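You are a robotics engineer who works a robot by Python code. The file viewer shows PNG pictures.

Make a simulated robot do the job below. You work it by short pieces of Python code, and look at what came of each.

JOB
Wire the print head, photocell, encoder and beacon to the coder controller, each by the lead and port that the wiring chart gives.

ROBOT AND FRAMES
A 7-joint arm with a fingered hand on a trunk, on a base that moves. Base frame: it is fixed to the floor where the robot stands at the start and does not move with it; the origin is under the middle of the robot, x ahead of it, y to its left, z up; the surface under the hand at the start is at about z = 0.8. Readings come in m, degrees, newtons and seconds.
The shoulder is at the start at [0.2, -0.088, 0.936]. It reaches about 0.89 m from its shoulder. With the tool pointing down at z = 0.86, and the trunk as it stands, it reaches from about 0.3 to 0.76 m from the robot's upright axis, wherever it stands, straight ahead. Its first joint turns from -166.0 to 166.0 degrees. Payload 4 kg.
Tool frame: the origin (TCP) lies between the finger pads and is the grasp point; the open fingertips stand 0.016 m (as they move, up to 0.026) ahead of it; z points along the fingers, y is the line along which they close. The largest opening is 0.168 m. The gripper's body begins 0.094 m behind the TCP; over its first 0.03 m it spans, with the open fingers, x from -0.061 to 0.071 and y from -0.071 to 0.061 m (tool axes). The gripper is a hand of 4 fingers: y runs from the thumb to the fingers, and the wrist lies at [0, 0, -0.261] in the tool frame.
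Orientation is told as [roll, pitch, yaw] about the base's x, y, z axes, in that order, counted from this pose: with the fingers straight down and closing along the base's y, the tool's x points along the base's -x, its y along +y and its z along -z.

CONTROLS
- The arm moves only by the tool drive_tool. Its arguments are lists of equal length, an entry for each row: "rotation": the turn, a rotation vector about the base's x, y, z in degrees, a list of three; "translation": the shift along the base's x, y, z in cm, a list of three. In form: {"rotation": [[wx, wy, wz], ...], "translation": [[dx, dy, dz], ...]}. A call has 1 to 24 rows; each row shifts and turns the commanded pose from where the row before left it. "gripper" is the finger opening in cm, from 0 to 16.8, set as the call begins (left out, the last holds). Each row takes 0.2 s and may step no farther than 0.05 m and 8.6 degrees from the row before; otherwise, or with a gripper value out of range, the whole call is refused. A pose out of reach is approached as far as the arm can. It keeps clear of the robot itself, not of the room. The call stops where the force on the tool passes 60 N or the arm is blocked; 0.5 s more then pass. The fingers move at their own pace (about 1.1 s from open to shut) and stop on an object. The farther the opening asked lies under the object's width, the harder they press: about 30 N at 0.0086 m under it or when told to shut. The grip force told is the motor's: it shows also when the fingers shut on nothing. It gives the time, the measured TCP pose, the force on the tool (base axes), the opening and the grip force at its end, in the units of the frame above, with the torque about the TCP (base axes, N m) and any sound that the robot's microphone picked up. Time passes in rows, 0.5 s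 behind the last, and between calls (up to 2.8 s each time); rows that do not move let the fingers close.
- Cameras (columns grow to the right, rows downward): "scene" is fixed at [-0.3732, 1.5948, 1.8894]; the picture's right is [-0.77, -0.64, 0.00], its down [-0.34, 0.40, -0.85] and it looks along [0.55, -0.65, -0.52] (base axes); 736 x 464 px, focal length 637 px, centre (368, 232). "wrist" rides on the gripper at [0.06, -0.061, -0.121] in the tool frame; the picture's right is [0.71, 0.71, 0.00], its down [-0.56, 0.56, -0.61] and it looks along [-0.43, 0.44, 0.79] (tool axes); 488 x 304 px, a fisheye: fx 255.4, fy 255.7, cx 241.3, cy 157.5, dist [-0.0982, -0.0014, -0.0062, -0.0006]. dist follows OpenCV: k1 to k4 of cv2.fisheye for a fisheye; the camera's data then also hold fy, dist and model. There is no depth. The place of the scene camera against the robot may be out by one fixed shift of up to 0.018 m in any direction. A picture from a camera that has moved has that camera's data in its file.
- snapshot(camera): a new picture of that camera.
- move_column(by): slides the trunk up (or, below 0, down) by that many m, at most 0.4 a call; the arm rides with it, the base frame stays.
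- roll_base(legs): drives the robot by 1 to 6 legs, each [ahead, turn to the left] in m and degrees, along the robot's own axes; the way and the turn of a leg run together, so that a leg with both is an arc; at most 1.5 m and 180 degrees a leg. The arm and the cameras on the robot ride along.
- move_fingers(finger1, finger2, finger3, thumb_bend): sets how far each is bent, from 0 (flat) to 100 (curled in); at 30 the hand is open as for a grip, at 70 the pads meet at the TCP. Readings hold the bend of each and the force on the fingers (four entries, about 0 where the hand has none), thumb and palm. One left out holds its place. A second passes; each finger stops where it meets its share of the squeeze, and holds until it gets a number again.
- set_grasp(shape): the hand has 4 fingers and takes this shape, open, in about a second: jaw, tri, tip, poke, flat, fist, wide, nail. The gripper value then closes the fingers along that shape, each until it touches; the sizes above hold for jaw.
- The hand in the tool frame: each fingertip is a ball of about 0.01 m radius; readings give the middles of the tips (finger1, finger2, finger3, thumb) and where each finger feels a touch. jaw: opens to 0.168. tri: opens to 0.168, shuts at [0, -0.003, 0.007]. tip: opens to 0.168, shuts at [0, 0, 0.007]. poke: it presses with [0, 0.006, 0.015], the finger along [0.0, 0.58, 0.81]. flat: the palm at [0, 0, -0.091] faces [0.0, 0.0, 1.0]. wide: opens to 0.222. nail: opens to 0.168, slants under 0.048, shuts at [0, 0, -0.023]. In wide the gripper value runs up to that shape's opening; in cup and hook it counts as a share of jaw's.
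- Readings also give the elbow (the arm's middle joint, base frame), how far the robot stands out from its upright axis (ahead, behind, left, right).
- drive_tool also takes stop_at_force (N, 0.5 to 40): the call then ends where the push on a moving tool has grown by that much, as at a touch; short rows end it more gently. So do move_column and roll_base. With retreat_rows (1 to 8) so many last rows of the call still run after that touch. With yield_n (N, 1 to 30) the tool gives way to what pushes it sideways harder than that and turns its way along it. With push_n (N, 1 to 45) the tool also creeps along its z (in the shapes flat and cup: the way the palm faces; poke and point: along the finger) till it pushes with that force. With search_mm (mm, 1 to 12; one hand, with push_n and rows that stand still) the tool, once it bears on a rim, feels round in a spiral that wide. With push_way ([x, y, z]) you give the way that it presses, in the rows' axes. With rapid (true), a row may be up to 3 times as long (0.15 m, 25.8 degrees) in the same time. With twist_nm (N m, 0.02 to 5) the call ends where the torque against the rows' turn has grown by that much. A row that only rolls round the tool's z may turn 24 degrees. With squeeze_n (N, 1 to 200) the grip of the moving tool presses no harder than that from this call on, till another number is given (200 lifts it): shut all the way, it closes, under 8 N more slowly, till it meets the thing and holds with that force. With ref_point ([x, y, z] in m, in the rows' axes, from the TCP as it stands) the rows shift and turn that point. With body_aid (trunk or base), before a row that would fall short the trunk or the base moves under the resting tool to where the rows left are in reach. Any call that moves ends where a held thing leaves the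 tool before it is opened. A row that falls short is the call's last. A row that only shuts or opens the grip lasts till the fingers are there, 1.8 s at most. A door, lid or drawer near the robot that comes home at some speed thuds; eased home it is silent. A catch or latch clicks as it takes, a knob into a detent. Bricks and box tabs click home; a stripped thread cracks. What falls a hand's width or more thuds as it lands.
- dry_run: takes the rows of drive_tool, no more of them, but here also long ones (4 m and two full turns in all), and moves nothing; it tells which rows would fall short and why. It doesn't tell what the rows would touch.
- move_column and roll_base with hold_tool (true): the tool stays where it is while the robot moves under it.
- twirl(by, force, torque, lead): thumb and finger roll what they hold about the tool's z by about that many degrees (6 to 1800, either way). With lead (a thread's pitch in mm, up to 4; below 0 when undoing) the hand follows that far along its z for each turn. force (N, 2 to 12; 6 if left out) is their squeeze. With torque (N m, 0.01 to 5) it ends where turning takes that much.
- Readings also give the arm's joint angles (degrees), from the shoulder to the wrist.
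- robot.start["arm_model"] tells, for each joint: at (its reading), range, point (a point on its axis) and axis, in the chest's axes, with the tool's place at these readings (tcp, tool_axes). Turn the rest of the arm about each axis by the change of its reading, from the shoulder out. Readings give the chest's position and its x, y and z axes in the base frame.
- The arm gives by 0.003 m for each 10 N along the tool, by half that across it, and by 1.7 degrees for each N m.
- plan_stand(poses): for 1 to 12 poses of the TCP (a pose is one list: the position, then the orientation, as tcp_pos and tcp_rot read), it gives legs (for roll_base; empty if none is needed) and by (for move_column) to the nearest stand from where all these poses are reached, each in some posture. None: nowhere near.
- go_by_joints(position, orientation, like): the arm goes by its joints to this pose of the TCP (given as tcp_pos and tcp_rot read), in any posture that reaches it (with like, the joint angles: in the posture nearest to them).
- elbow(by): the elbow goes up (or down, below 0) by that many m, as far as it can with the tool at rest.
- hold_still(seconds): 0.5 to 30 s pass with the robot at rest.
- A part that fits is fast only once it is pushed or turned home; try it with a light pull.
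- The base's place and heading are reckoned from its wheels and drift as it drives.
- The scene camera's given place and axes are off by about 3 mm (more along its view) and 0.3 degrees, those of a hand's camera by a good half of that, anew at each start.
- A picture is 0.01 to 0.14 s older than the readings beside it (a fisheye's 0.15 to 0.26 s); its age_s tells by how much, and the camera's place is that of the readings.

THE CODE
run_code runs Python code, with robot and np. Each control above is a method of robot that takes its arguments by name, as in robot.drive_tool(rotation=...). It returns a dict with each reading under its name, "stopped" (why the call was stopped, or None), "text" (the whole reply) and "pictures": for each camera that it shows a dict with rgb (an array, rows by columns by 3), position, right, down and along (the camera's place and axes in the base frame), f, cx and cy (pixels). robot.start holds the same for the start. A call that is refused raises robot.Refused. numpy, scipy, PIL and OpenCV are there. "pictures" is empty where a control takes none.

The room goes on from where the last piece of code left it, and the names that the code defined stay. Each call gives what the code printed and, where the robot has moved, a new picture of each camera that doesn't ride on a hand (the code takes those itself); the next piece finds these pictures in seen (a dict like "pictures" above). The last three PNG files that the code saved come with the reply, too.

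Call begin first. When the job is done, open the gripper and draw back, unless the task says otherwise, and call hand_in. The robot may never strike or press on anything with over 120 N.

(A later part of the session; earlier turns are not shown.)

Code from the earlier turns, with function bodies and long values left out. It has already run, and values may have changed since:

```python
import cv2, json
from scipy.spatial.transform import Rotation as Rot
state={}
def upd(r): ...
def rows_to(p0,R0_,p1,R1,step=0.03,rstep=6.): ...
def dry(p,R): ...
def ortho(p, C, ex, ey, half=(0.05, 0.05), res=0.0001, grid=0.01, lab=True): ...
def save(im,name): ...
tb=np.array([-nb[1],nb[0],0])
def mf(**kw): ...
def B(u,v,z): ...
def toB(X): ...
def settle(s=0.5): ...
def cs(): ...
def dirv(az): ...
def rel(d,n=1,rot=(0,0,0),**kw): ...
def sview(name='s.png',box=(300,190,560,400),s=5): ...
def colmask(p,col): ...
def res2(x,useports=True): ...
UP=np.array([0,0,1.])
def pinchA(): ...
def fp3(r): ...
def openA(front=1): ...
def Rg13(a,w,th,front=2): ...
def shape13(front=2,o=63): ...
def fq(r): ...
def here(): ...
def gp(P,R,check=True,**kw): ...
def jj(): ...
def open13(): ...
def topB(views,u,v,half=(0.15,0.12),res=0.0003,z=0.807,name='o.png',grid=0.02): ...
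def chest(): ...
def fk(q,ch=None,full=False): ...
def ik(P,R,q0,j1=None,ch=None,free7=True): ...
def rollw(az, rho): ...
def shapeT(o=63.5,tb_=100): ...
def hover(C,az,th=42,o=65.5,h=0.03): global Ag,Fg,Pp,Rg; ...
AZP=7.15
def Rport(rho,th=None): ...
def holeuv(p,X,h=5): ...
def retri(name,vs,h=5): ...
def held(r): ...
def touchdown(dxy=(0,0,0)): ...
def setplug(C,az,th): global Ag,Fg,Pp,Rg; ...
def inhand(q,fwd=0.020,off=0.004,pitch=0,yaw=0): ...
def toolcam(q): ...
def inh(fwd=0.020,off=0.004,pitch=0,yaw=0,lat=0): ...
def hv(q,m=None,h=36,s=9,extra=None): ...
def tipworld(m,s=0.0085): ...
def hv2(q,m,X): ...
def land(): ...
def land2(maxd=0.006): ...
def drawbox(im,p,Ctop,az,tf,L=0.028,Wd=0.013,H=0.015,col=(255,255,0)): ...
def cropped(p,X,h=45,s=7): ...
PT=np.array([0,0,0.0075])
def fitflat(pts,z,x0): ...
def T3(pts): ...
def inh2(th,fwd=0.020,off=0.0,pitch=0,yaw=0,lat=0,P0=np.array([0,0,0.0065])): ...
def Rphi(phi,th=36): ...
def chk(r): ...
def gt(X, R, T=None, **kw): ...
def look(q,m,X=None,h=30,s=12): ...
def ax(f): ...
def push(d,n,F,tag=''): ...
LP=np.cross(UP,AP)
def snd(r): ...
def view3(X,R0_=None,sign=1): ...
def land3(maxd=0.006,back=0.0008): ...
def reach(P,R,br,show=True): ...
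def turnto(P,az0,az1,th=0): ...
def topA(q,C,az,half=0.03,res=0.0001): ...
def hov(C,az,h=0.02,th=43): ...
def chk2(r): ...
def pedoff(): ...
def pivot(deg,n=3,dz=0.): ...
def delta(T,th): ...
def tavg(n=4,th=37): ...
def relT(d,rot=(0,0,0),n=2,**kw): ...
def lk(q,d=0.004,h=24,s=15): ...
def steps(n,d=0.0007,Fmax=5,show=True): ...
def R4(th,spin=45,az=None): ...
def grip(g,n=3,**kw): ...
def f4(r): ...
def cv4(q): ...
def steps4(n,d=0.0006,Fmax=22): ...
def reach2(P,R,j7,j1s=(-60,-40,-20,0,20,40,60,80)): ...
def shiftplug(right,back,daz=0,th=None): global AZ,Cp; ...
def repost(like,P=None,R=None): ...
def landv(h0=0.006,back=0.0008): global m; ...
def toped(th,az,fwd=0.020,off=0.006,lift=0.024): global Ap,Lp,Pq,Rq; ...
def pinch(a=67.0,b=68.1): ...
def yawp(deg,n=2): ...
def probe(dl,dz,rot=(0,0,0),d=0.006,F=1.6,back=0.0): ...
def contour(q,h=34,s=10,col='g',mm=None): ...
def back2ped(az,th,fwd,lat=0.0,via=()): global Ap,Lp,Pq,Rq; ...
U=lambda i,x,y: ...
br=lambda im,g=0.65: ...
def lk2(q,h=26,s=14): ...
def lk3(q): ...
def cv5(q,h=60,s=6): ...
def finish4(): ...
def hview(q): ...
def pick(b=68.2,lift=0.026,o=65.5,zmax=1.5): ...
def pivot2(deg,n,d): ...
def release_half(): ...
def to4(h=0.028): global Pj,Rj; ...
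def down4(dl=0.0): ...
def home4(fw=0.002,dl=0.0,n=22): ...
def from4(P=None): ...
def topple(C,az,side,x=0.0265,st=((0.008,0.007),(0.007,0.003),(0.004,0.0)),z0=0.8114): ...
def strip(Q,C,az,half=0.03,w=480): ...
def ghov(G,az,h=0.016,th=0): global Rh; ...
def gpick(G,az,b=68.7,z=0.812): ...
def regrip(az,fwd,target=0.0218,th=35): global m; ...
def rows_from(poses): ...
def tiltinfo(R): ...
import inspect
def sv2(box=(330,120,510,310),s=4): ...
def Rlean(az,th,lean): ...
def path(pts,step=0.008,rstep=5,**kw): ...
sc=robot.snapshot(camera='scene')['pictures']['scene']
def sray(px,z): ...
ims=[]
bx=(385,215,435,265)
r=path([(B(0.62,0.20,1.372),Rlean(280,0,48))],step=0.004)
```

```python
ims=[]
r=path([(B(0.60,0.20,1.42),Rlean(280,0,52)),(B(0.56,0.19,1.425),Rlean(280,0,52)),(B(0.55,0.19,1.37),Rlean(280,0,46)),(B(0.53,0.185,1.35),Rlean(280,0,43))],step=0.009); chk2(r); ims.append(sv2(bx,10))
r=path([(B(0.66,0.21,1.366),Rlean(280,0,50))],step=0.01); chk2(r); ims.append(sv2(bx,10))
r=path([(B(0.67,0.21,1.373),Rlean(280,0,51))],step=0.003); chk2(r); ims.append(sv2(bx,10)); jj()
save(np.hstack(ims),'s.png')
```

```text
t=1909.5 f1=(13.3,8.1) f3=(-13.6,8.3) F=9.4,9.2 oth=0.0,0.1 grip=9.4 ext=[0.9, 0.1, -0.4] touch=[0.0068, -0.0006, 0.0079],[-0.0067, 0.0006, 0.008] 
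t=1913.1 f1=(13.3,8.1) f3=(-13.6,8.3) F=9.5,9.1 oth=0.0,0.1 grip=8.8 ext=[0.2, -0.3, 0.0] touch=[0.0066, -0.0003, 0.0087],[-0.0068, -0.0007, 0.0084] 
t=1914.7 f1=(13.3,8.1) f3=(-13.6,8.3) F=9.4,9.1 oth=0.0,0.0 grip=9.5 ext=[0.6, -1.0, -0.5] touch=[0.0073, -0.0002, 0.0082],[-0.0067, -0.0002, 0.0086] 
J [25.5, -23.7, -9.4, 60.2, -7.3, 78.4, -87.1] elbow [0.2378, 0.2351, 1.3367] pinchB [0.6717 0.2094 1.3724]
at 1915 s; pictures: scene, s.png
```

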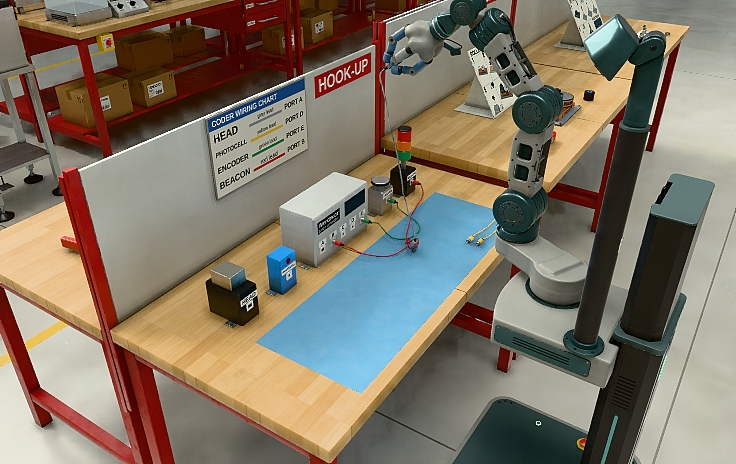

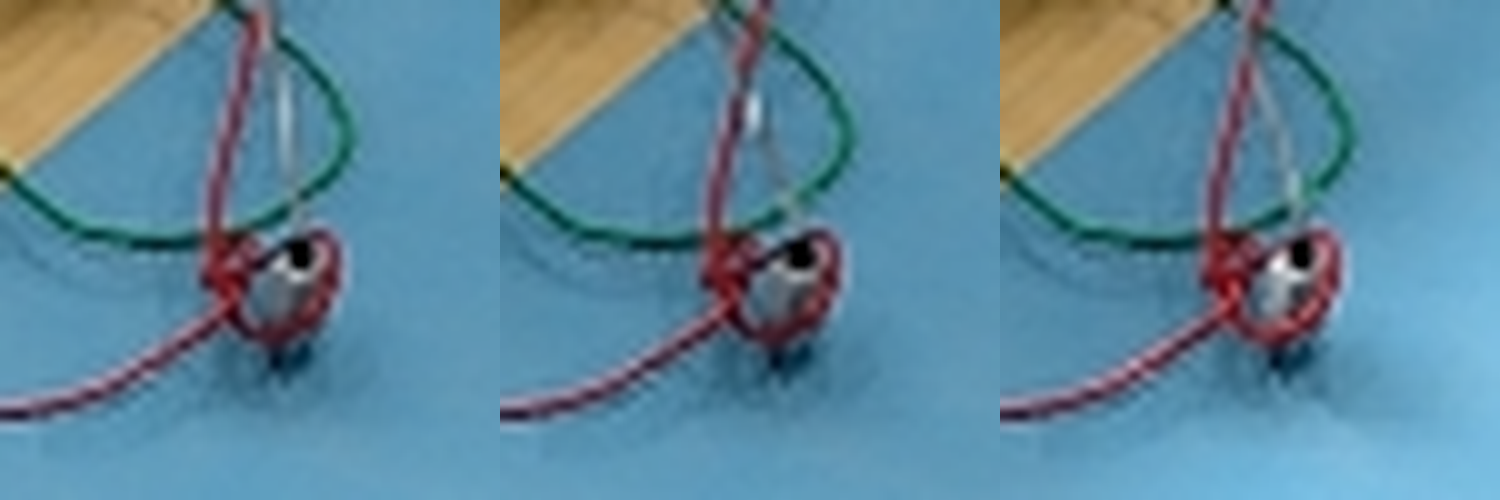

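```python
ims=[]
P=here(); P2=B(0.645,0.205,1.452)
d=(P2-P)*100
print(dry(P2-Rlean(280,0,58)@PT,Rlean(280,0,58))[:40])
rv=list(-tb*3.5)
r=upd(robot.drive_tool(rotation=[[0,0,0],rv,rv],translation=[[0,0,0.4],list(d*0.55),list(d*0.42)])); chk2(r); ims.append(sv2((375,190,445,260),8)); settle(1.5); ims.append(sv2((375,190,445,260),8)); jj()
save(np.hstack(ims),'s.png')
```

```text
every row is in reach
fingertips at the 
t=1919.3 f1=(13.3,8.1) f3=(-13.6,8.3) F=9.0,9.0 oth=0.0,0.1 grip=9.1 ext=[0.3, -0.3, -0.2] touch=[0.0072, 0.0006, 0.0081],[-0.0068, -0.0002, 0.0082] 
J [27.3, -27.4, 0.0, 30.2, -2.7, 91.9, -90.4] elbow [0.2793, 0.2362, 1.3331] pinchB [0.6457 0.206  1.4535]
at 1922 s; pictures: scene, s.png
```

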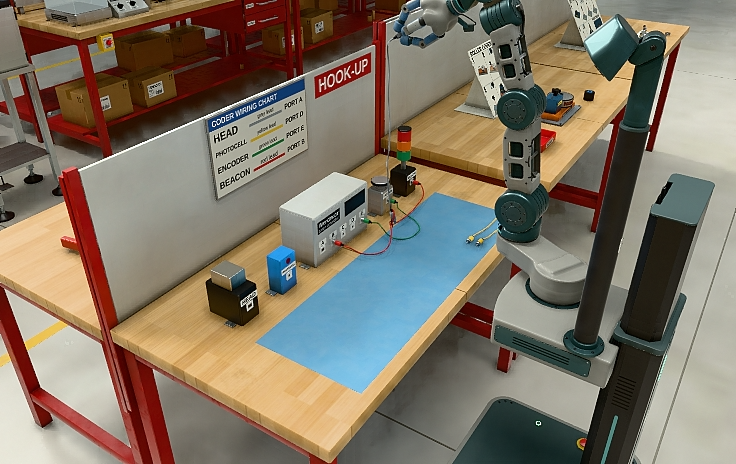

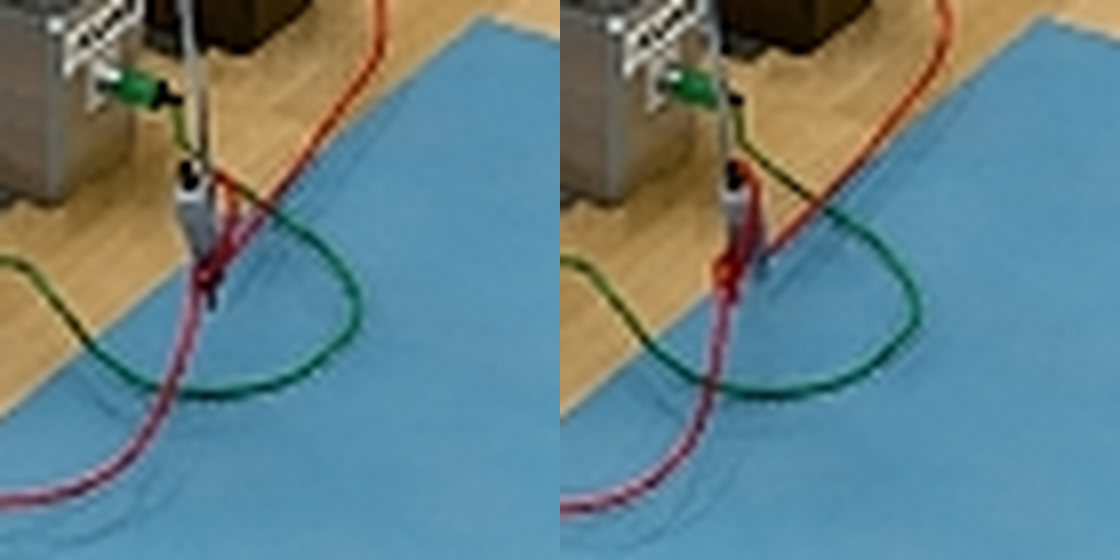

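```python
dd=np.array([np.cos(np.radians(105)),np.sin(np.radians(105))])
def arc(phi,L=0.56,A0=(0.625,0.18,0.845)):
    s,c=np.sin(np.radians(phi)),np.cos(np.radians(phi)); return B(A0[0]+L*s*dd[0],A0[1]+L*s*dd[1],A0[2]+L*c)
pts=[(B(0.64,0.215,1.457),Rlean(280,0,58)),(arc(18,0.585),Rlean(270,0,48)),(arc(33,0.58),Rlean(250,0,35)),(arc(48,0.575),Rlean(230,0,20)),(arc(63,0.57),Rlean(210,0,10))]
p0,R0=state['p'].copy(),state['R'].copy(); RO=[];TR=[]
for P,R2 in pts:
    T=P-R2@PT; ro,tr=rows_to(p0,R0,T,R2,0.05,8); RO+=list(ro);TR+=list(tr); p0,R0=T,R2; print(np.round(toB(P),3))
print(len(RO),robot.dry_run(rotation=RO[:24],translation=TR[:24])['text'].split('\n')[0])
ims=[]; bx=(365,205,435,275)
r=path(pts[:3],step=0.015); chk2(r); ims.append(sv2(bx,7)); jj()
r=path(pts[3:4],step=0.015); chk2(r); ims.append(sv2(bx,7)); jj()
r=path(pts[4:5],step=0.015); chk2(r); ims.append(sv2(bx,7)); jj()
save(np.hstack(ims),'s.png')
```

```text
[0.64  0.215 1.457]
[0.578 0.355 1.401]
[0.543 0.485 1.331]
[0.514 0.593 1.23 ]
[0.494 0.671 1.104]
16 every row is in reach
t=1928.5 f1=(13.3,8.1) f3=(-13.6,8.3) F=9.1,9.1 oth=0.0,0.0 grip=9.2 ext=[0.1, -1.1, -0.9] touch=[0.0072, -0.0001, 0.0082],[-0.0068, 0.0008, 0.0082] 
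J [-50.2, 37.7, -6.8, 52.1, -35.1, 102.5, -18.7] elbow [0.1831, 0.4329, 1.3325] pinchB [0.5438 0.4847 1.3321]
t=1931.3 f1=(13.3,8.1) f3=(-13.6,8.3) F=9.0,9.1 oth=0.1,0.1 grip=9.4 ext=[0.3, -0.4, -0.8] touch=[0.0067, -0.0005, 0.0081],[-0.0081, 0.0, 0.0073] 
J [-51.7, 16.9, 10.7, 49.1, -20.7, 114.7, -49.6] elbow [0.2392, 0.4851, 1.3191] pinchB [0.5126 0.5921 1.2295]
t=1934.1 f1=(13.3,8.1) f3=(-13.6,8.3) F=9.1,9.1 oth=0.1,0.0 grip=9.0 ext=[-0.2, 0.0, 0.2] touch=[0.0071, -0.0002, 0.0081],[-0.0065, 0.0003, 0.0076] 
J [-57.4, 15.7, 13.3, 72.5, -0.6, 94.1, -41.2] elbow [0.2261, 0.5099, 1.3179] pinchB [0.4943 0.6707 1.1047]
at 1934 s; pictures: scene, s.png
```

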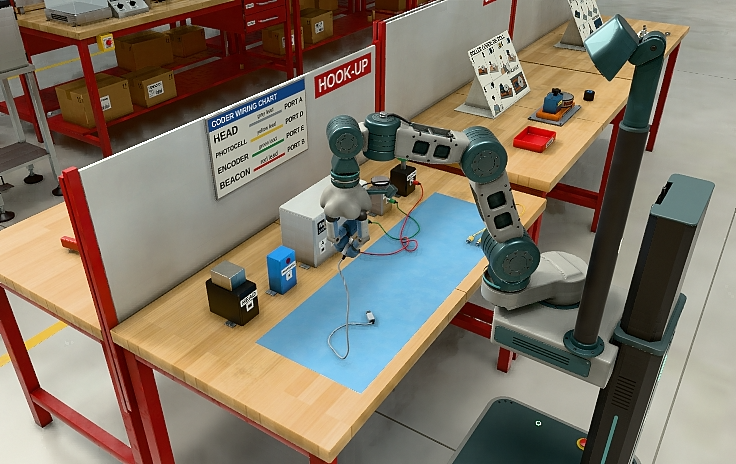

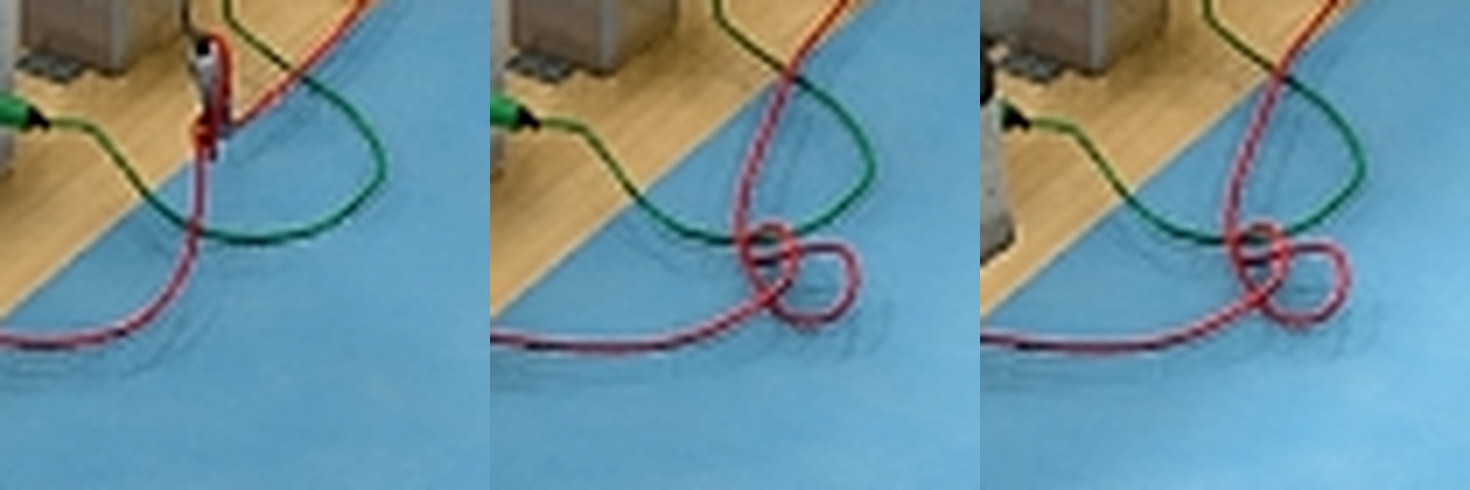

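```python
print(sray((369,318),0.808),sray((340,358),0.802))
ims=[]; bx=(315,285,405,375); ims.append(sv2(bx,7)); Q=[cs()]
r=path([(B(0.50,0.62,1.08),Rlean(245,0,5))],step=0.015); chk2(r); settle(); ims.append(sv2(bx,7)); Q.append(cs()); jj()
save(np.hstack(ims),'s.png')
topB(Q,0.47,0.60,half=(0.16,0.12),res=0.0004,z=0.807,name='o.png')
```

```text
[0.5342 0.5225 0.808 ] [0.5136 0.6843 0.802 ]
t=1936.2 f1=(13.3,8.1) f3=(-13.6,8.3) F=9.0,9.2 oth=0.0,0.0 grip=9.1 ext=[-1.3, -0.7, 0.0] touch=[0.0075, -0.0002, 0.008],[-0.0069, -0.0003, 0.0083] 
J [-50.6, 16.7, 13.9, 77.2, -31.9, 95.9, -52.6] elbow [0.2558, 0.4941, 1.3126] pinchB [0.5009 0.6202 1.0794]
at 1937 s; pictures: scene, s.png, o.png
```

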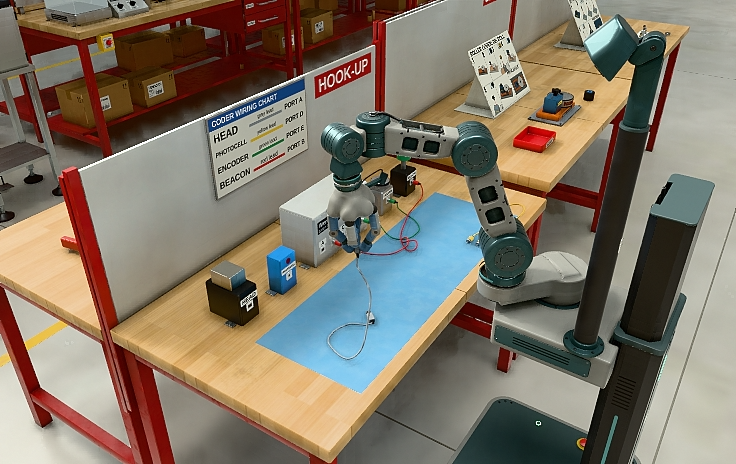

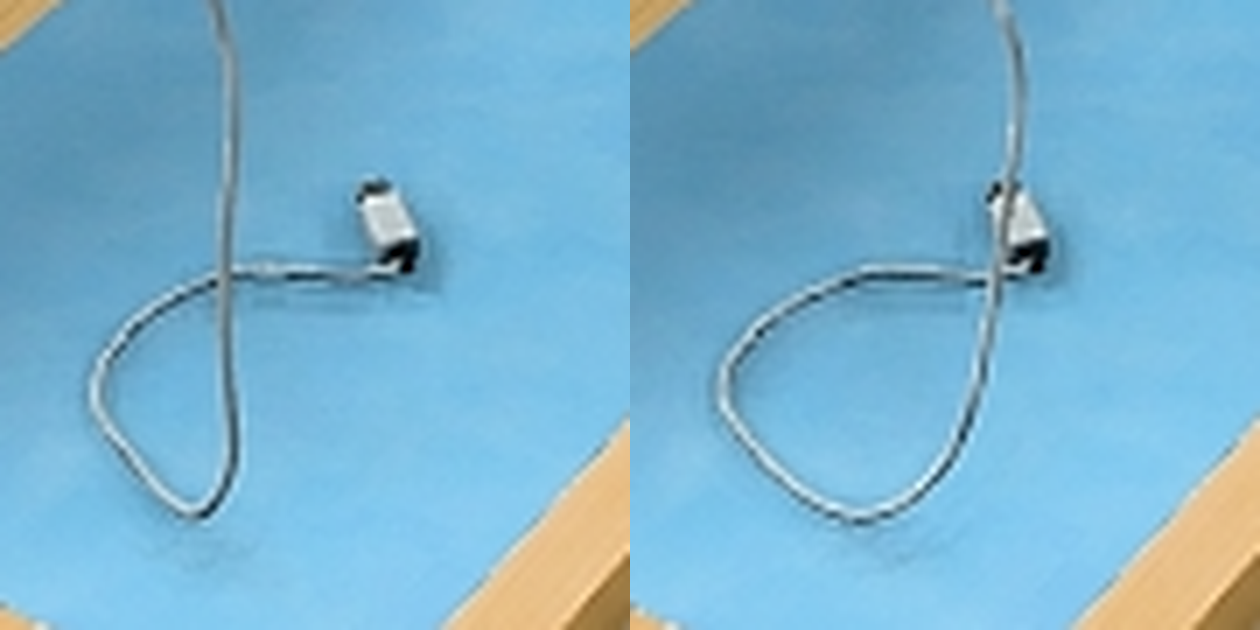

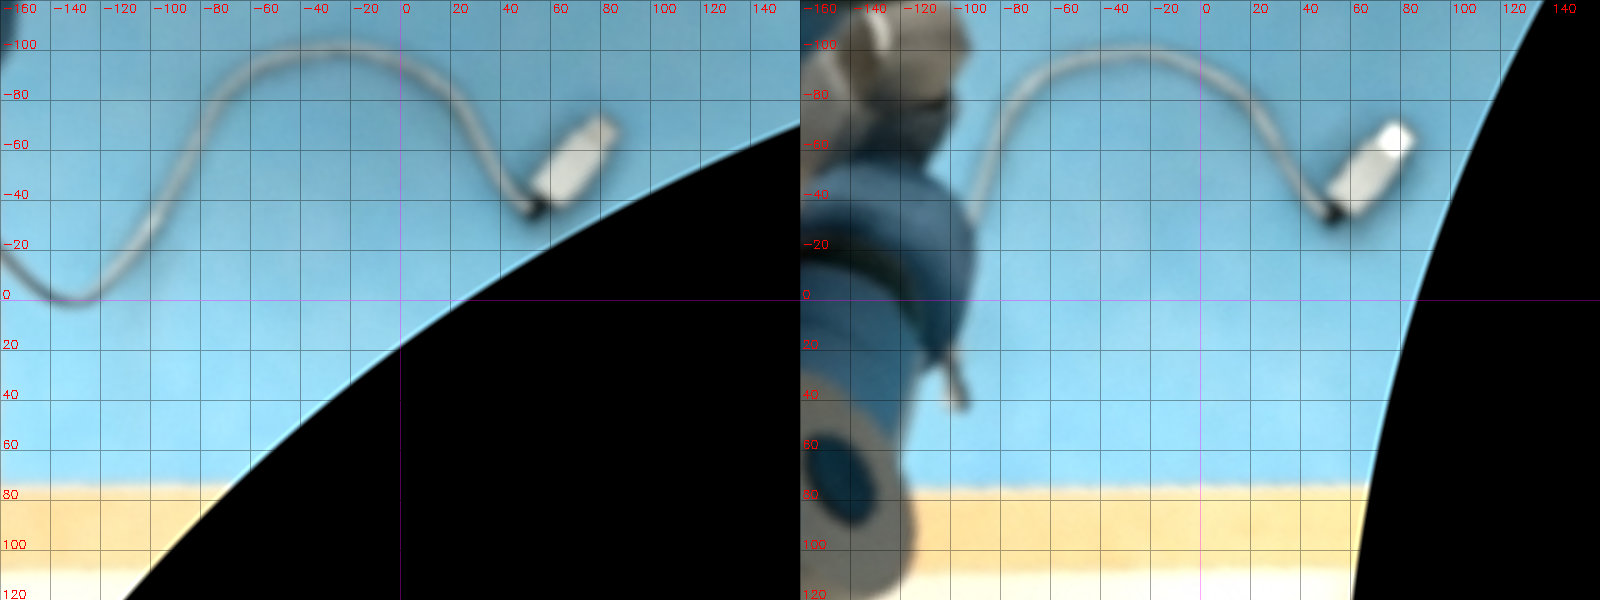

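```python
Rv=Rg13(dirv(277),UP,0,0)
r=path([(B(0.47,0.57,1.02),Rlean(265,0,0)),(B(0.45,0.50,0.93),Rv),(B(0.452,0.45,0.86),Rv),(B(0.455,0.435,0.83),Rv)],step=0.015); chk2(r); settle(); jj()
q=cs(); save(cv5(q),'c.png')
sview('s.png',box=(310,260,450,380),s=7);
```

```text
t=1943.3 f1=(13.3,8.1) f3=(-13.6,8.3) F=8.7,8.7 oth=0.0,0.0 grip=8.0 ext=[-0.5, 0.3, 0.8] touch=[0.0071, -0.0001, 0.0074],[-0.0072, -0.0004, 0.0085] 
J [19.7, -73.2, 19.9, 124.1, 3.3, 45.8, -99.2] elbow [0.3142, 0.3604, 1.3043] pinchB [0.4535 0.4352 0.8301]
at 1944 s; pictures: scene, c.png, s.png
```

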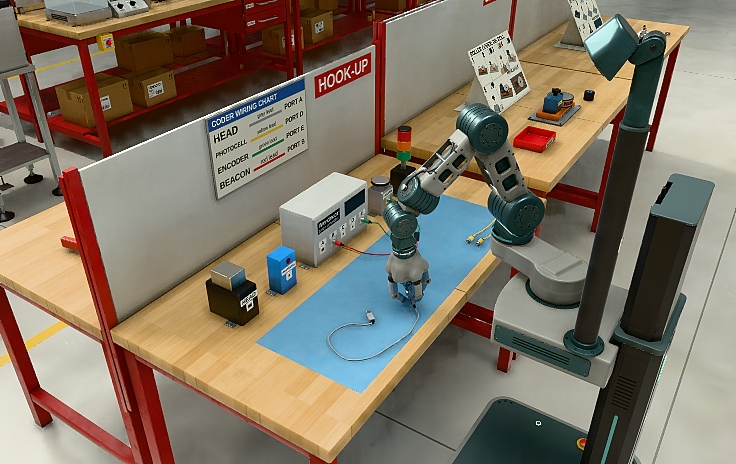

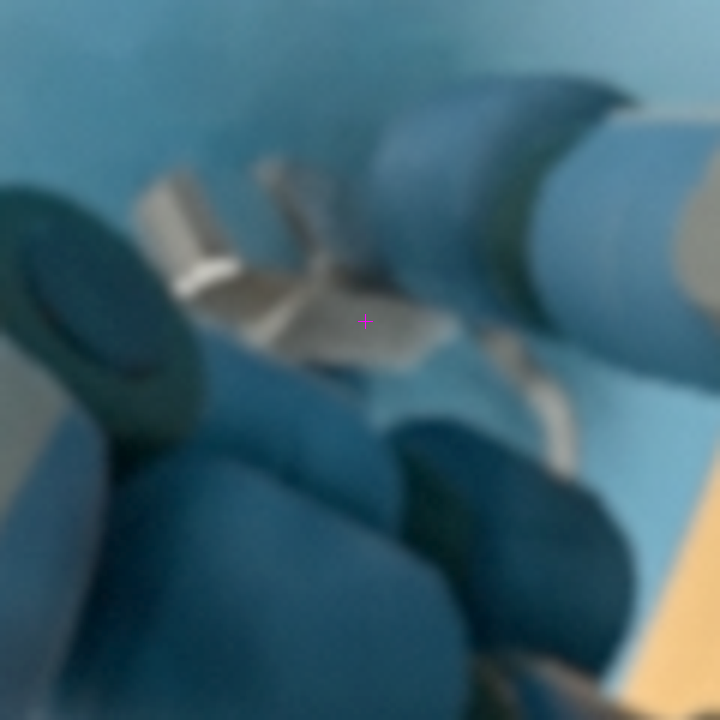

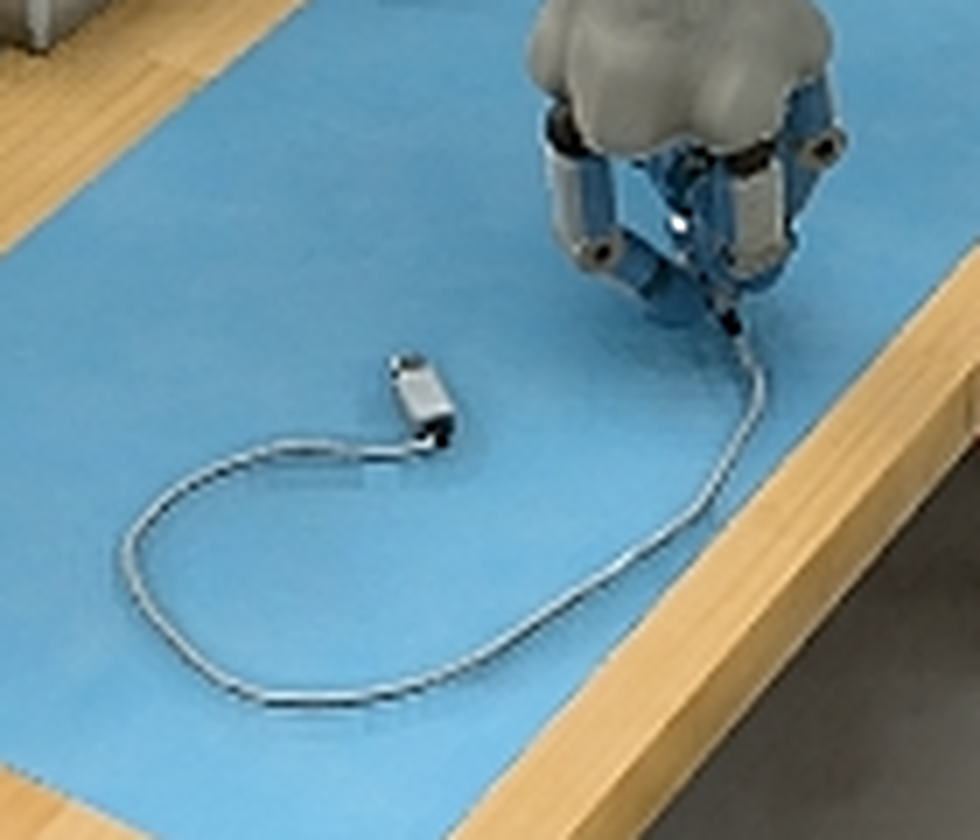

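```python
r=mf(finger1=68.3,finger3=68.3); fq(r); Q=[cs()]
r=rel([0,0,-0.007],n=4,stop_at_force=2.5); fq(r); Q.append(cs())
r=rel(0.008*dirv(277)+[0,0,-0.007],n=6,stop_at_force=3); fq(r); Q.append(cs())
r=rel(0.002*dirv(277)+[0,0,-0.003],n=4,stop_at_force=2.5); fq(r); Q.append(cs()); jj()
save(np.hstack([cv5(x,h=55,s=4) for x in Q]),'c.png')
```

```text
t=1944.9 f1=(14.0,5.9) f3=(-14.3,6.2) F=0.1,0.0 oth=0.0,0.0 grip=0.0 ext=[0.0, -0.2, -0.8] touch=None,None 
t=1946.2 f1=(14.0,5.9) f3=(-12.6,6.9) F=0.0,3.2 oth=0.1,0.0 grip=1.9 ext=[-0.7, -0.6, 3.5] touch=None,[-0.0118, 0.0, 0.0162] stopped in row 4: the force on the tool changed by as much as was asked; the commanded pose now lies on the row's line, as far along as the tool got
t=1948.3 f1=(12.5,8.8) f3=(-13.5,6.9) F=3.1,0.5 oth=0.1,0.0 grip=2.3 ext=[-0.1, -0.6, 4.0] touch=[0.0077, -0.0001, 0.0128],[-0.0071, 0.0009, 0.0098] stopped in row 6: the force on the tool changed by as much as was asked; the commanded pose now lies on the row's line, as far along as the tool got
t=1949.6 f1=(10.9,6.8) f3=(-15.3,6.9) F=6.4,1.9 oth=0.1,0.0 grip=4.5 ext=[0.1, 0.5, 6.6] touch=[0.0056, -0.0011, 0.0124],[-0.0082, 0.0011, 0.0094] stopped in row 4: the force on the tool changed by as much as was asked; the commanded pose now lies on the row's line, as far along as the tool got
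J [20.4, -73.0, 21.0, 125.1, 3.4, 43.7, -100.0] elbow [0.3168, 0.359, 1.3037] pinchB [0.4534 0.4263 0.8196]
at 1950 s; pictures: scene, c.png
```

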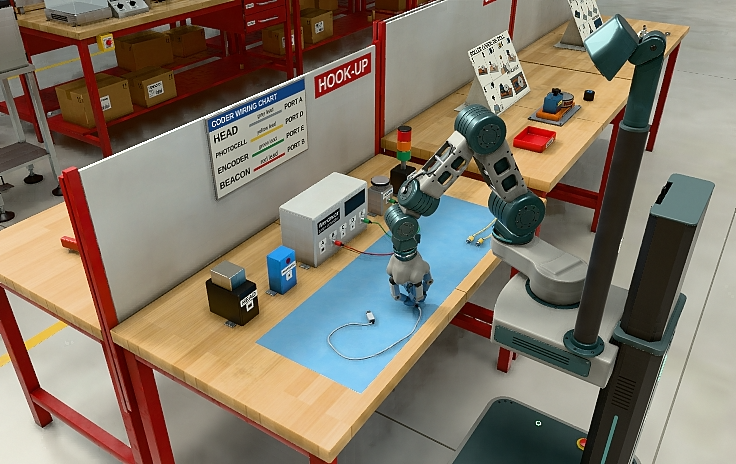

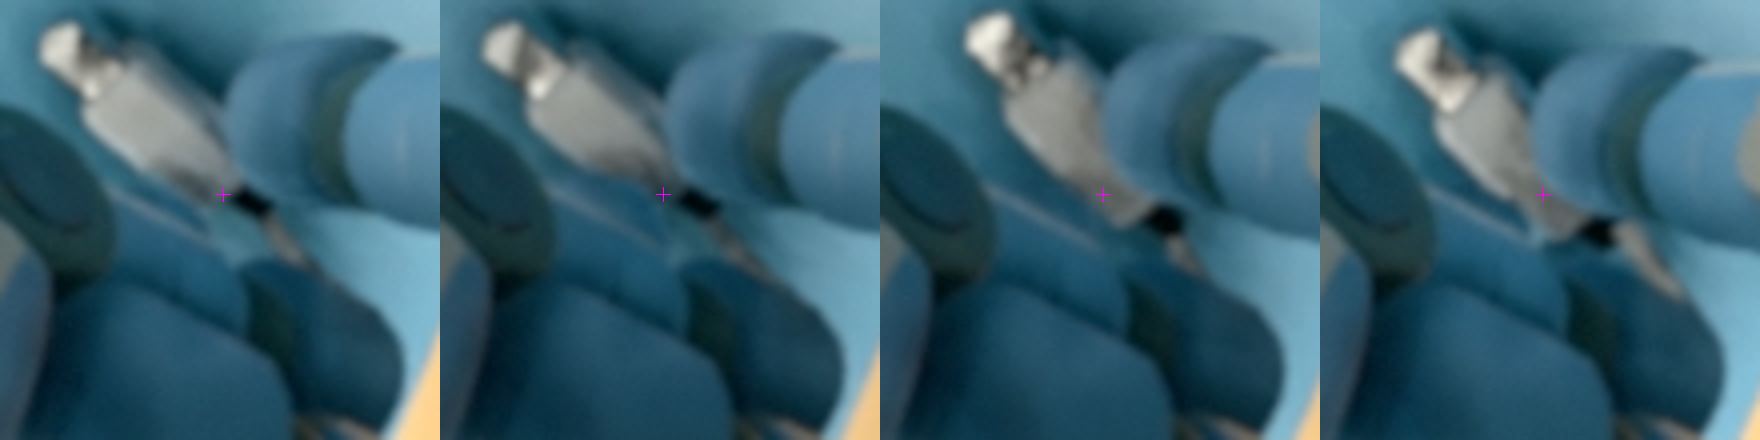

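```python
r=rel([0,0,0.003],n=2); mf(finger1=65,finger3=65); r=rel([0,0,0.012],n=3); fq(r); settle(); q=cs()
G2=B(0.4545,0.4245,0.8165); ia=topA(q,G2,277,0.035)
G1=B(0.520,0.532,0.813)
rel([0,0,0.03],n=2)
q=ghov(G1,328,h=0.02); ib=topA(q,G1,328,0.035)
save(br(np.hstack([ia,ib])),'c.png')
```

```text
t=1952.9 f1=(20.1,7.2) f3=(-18.7,5.6) F=0.0,0.1 oth=0.0,0.1 grip=0.0 ext=[-0.7, -0.5, -0.1] touch=None,None 
J [9.2, -68.1, 30.1, 106.3, 12.7, 47.9, -151.7] elbow [0.3227, 0.4321, 1.2781] pinchB [0.5196 0.5316 0.8335]
at 1958 s; pictures: scene, c.png
```

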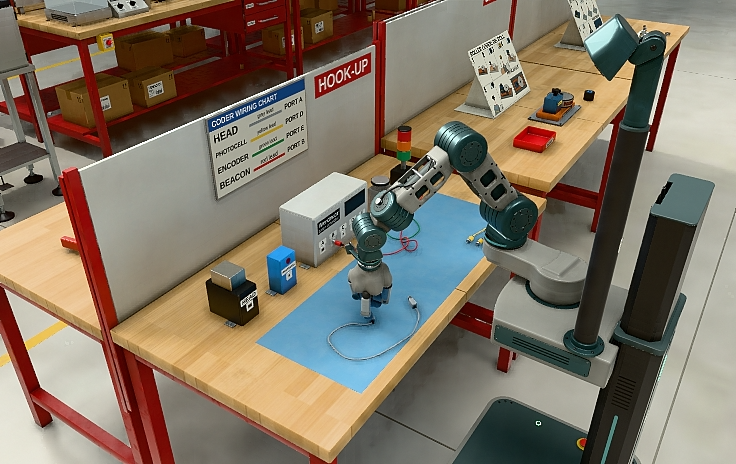

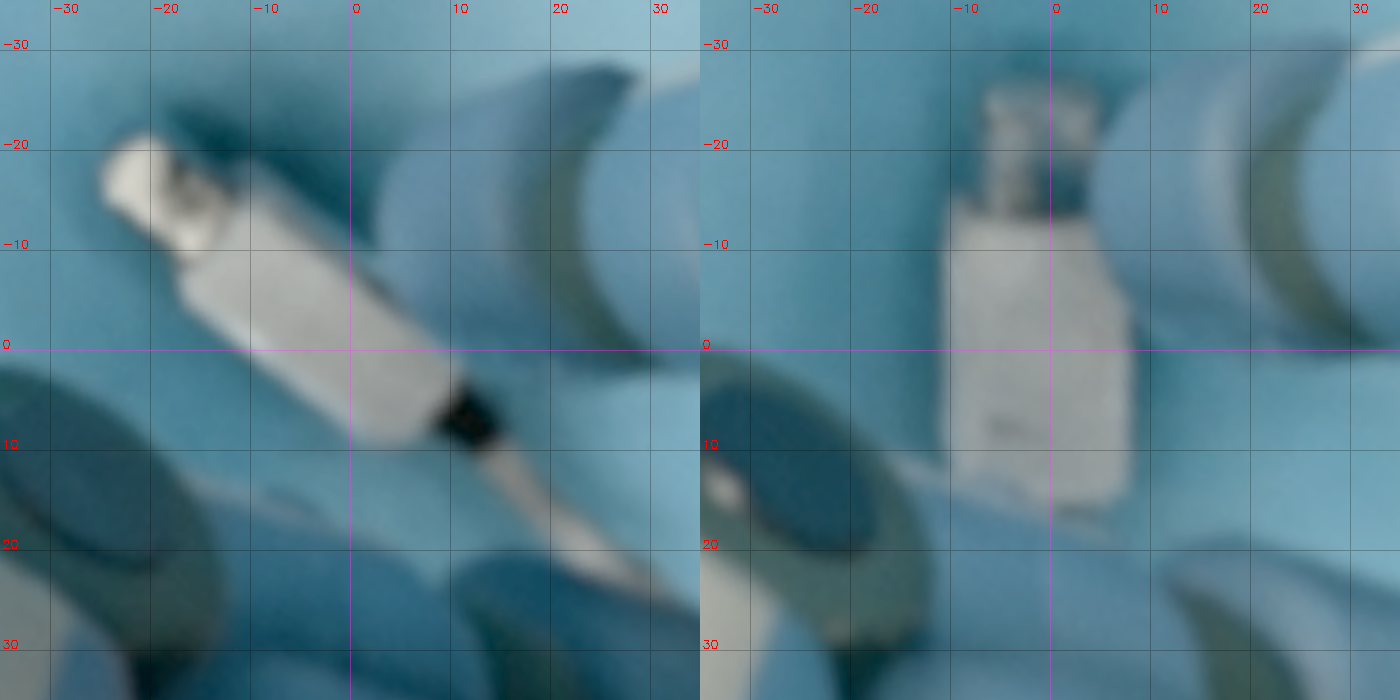

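```python
G1=G1+0.0013*np.cross(UP,dirv(328))-0.0015*dirv(328)
G2=G2+0.0035*np.cross(UP,dirv(277))+0.002*dirv(277); G2az=325
print(toB(G1),toB(G2))
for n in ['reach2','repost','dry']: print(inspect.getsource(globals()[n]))
gp(B(0.53,0.55,0.90),Rg13(dirv(328),UP,0,0))
gp(B(0.58,0.62,0.92),Rg13(dirv(328),UP,35,0)); jj()
for az,P in [(345,B(0.62,0.66,0.91)),(367.15,B(0.68,0.71,0.89)),(367.15,B(0.745,0.71,0.849))]:
    R_=Rg13(dirv(az),UP,35,0); print(az,dry(P-R_@PT,R_).split('\n')[0])
```

```text
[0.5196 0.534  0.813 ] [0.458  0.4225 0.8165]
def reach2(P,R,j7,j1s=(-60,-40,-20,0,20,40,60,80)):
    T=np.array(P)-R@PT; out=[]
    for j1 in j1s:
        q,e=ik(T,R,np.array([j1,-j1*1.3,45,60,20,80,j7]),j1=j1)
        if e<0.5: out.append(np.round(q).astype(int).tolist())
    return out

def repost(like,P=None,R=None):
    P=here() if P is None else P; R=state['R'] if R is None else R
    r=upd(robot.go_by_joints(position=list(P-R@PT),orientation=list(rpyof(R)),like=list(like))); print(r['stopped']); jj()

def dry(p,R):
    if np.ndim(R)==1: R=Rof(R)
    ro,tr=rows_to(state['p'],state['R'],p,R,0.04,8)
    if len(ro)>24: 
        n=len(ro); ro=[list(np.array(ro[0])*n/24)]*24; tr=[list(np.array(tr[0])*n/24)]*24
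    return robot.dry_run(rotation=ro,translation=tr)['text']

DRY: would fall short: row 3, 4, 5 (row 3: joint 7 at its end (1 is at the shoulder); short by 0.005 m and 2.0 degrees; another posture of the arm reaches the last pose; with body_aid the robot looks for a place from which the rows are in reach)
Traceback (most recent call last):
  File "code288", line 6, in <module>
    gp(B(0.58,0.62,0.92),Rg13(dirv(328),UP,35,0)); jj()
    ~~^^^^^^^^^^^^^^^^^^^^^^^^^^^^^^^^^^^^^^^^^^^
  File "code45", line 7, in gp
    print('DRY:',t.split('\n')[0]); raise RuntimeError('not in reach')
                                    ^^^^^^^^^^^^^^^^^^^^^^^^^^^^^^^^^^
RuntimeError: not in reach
at 1959 s; pictures: scene
```

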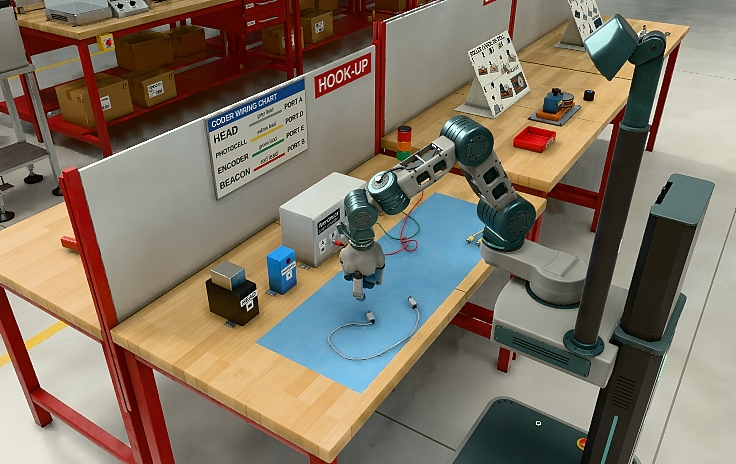

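```python
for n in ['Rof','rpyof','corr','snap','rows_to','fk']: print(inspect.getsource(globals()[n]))
import types
mine=['dd','arc','pts','d','P','rv','r','sc','bx','ims','path','Q','p0','R0','RO','TR','T','R2','ro','tr','P2','Rv','Gp','G2','Rh','ia','ib','qa','qb','sray','sv2','Rlean','z','th','R_','az','n','f','x']
for k,v in list(globals().items()):
    if isinstance(v,types.FunctionType) and k not in ('path','arc','sray','sv2','Rlean'):
        names=set(v.__code__.co_names)
        for c in v.__code__.co_consts:
            if isinstance(c,types.CodeType): names|=set(c.co_names)
        u=[x for x in mine if x in names and x!='T']
        if u: print(k,u)
print(R0)
```

```text
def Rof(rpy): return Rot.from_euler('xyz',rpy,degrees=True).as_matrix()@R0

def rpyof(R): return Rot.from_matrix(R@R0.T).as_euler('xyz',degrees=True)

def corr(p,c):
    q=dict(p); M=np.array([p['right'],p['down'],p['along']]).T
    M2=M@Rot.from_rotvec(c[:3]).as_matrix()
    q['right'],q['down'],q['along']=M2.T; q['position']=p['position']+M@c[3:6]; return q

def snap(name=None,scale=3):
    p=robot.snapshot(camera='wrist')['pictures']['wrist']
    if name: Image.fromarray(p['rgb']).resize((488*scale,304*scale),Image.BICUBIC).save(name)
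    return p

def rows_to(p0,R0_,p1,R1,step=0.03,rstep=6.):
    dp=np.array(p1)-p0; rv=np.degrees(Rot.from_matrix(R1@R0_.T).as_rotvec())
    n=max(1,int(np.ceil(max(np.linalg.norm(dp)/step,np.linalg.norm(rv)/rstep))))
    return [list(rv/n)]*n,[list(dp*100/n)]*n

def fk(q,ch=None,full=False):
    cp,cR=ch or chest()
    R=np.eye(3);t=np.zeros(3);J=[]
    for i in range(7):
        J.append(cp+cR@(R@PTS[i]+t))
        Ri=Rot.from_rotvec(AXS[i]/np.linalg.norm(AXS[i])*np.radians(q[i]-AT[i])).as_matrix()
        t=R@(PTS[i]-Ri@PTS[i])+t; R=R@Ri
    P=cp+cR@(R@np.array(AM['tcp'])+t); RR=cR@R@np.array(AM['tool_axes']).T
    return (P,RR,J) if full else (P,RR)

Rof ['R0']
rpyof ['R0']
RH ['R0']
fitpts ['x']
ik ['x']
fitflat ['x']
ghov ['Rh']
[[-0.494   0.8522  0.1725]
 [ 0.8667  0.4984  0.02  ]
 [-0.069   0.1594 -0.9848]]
at 1959 s; pictures: none, as the robot has not moved
```

```python
R0=np.diag([-1.,1,-1])
def Rof(rpy,_R0=np.diag([-1.,1,-1])): return Rot.from_euler('xyz',rpy,degrees=True).as_matrix()@_R0
def rpyof(R,_R0=np.diag([-1.,1,-1])): return Rot.from_matrix(R@_R0.T).as_euler('xyz',degrees=True)
settle(); print(np.round(state['R'],2)); print(np.round(fk(state['r']['joint angles'])[1],2)); jj()
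gp(B(0.53,0.55,0.90),Rg13(dirv(328),UP,0,0)); jj()
gp(B(0.58,0.62,0.92),Rg13(dirv(328),UP,35,0)); jj()
for az,P_ in [(345,B(0.62,0.66,0.91)),(367.15,B(0.68,0.71,0.89)),(367.15,B(0.745,0.71,0.849))]:
    R_=Rg13(dirv(az),UP,35,0); print(az,dry(P_-R_@PT,R_).split('\n')[0])
```

```text
[[ 0.46 -0.88  0.1 ]
 [-0.87 -0.47 -0.15]
 [ 0.18 -0.02 -0.98]]
[[ 0.46 -0.88  0.1 ]
 [-0.87 -0.47 -0.15]
 [ 0.18 -0.02 -0.98]]
J [5.1, -64.7, 24.6, 99.6, 17.9, 60.0, -157.1] elbow [0.3107, 0.424, 1.2931] pinchB [0.5304 0.5511 0.8995]
J [10.1, -60.9, 21.8, 102.3, 0.0, 56.1, -91.0] elbow [0.3234, 0.391, 1.2986] pinchB [0.53   0.5479 0.8997]
J [-20.7, -52.2, 38.7, 85.3, 61.3, 53.1, -119.7] elbow [0.2706, 0.558, 1.2538] pinchB [0.5809 0.6216 0.9228]
345 every row is in reach
367.15 every row is in reach
367.15 every row is in reach
at 1963 s; pictures: scene
```

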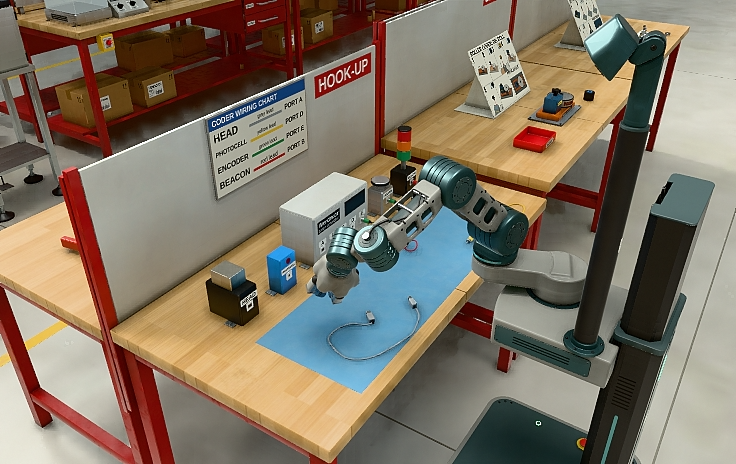

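```python
Rp=Rg13(dirv(AZP),UP,35,0)
gp(B(0.62,0.66,0.91),Rg13(dirv(347),UP,35,0)); gp(B(0.68,0.70,0.89),Rp); jj()
HV=[]
for P_ in [B(0.70,0.74,0.85),B(0.725,0.725,0.835),B(0.715,0.66,0.84)]:
    gp(P_,Rp,step=0.015); settle(); HV.append(cs()); jj()
XHEAD=B(0.776,0.710,0.849)
save(np.hstack([ortho(w,XHEAD,-LP,-UP,half=(0.028,0.035),res=0.0001) for w in HV]),'o.png')
save(cv2.resize(HV[1]['rgb'],None,fx=2,fy=2,interpolation=cv2.INTER_CUBIC),'w.png')
```

```text
J [-13.8, -49.3, 43.3, 81.7, 36.3, 31.0, -143.5] elbow [0.3143, 0.5393, 1.2353] pinchB [0.6796 0.7003 0.889 ]
J [-20.9, -40.5, 55.0, 68.4, 36.0, 31.9, -145.4] elbow [0.3247, 0.5843, 1.1917] pinchB [0.7006 0.7408 0.8503]
J [-19.5, -38.5, 57.2, 67.3, 33.8, 29.9, -146.5] elbow [0.3433, 0.5804, 1.184] pinchB [0.7249 0.7252 0.8367]
J [-7.4, -50.2, 48.7, 83.2, 31.5, 23.6, -142.3] elbow [0.3459, 0.5311, 1.2159] pinchB [0.7144 0.6594 0.8397]
at 1971 s; pictures: scene, o.png, w.png
```

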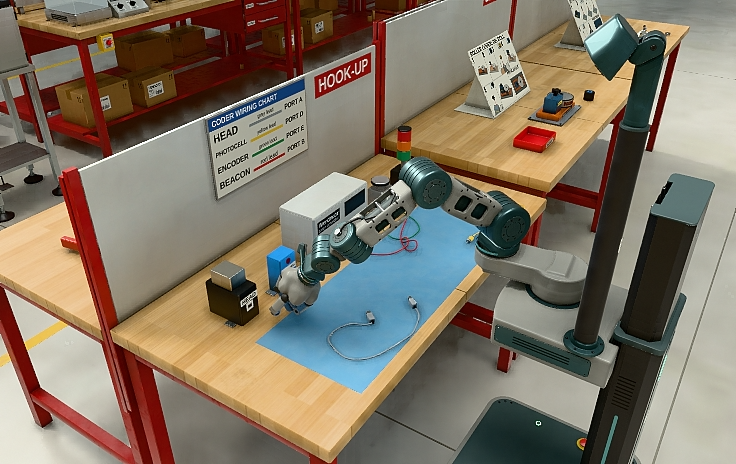

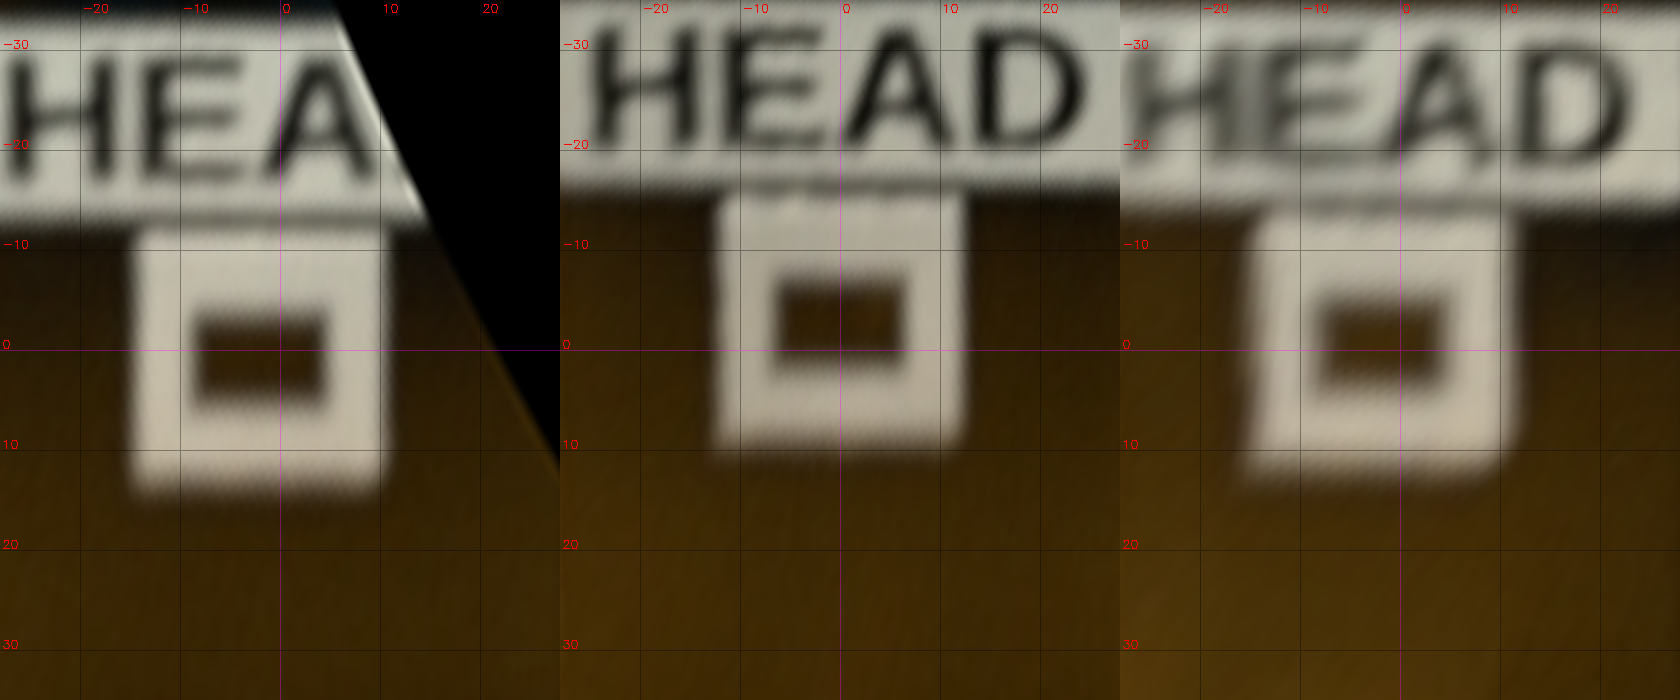

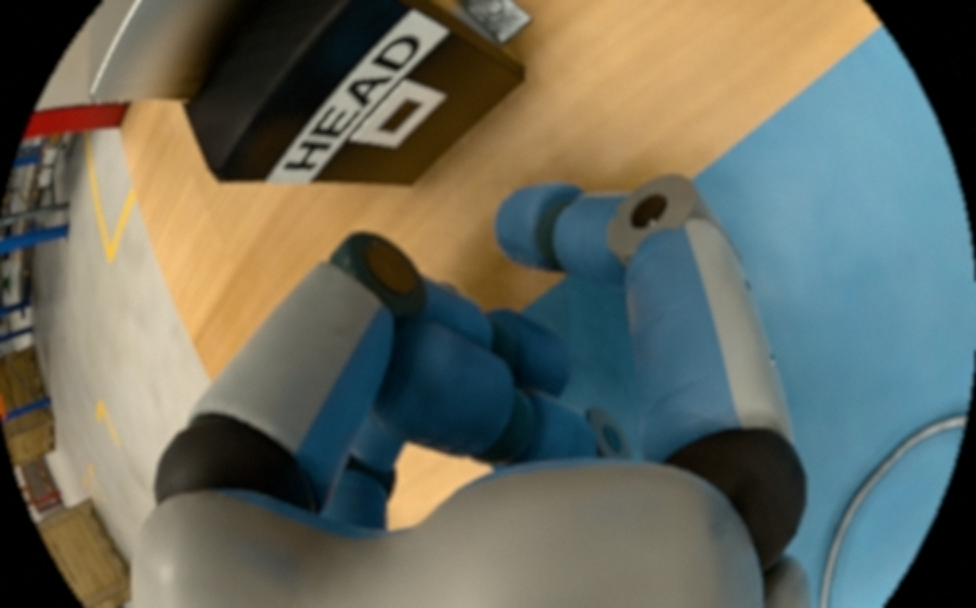

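```python
XHEAD=B(0.776,0.7113,0.8497)
gp(B(0.64,0.64,0.91),Rp); gp(B(0.52,0.50,0.90),Rg13(dirv(330),UP,0,0)); jj()
q2=ghov(G2,325,h=0.014); ia=topA(q2,G2,325,0.035)
rel([0,0,0.03],n=2)
q1=ghov(G1,328,h=0.016); ib=topA(q1,G1,328,0.035)
save(br(np.hstack([ia,ib])),'c.png')
```

```text
J [10.4, -57.5, 13.7, 114.1, 0.1, 52.4, -96.6] elbow [0.3107, 0.3572, 1.3172] pinchB [0.5192 0.4999 0.9003]
J [17.9, -65.3, 10.0, 137.7, -0.3, 32.2, -91.0] elbow [0.2985, 0.3201, 1.3224] pinchB [0.4582 0.4235 0.8303]
J [8.7, -58.7, 26.5, 112.0, -0.4, 41.3, -91.1] elbow [0.3376, 0.4082, 1.288] pinchB [0.5206 0.5354 0.8287]
at 1981 s; pictures: scene, c.png
```

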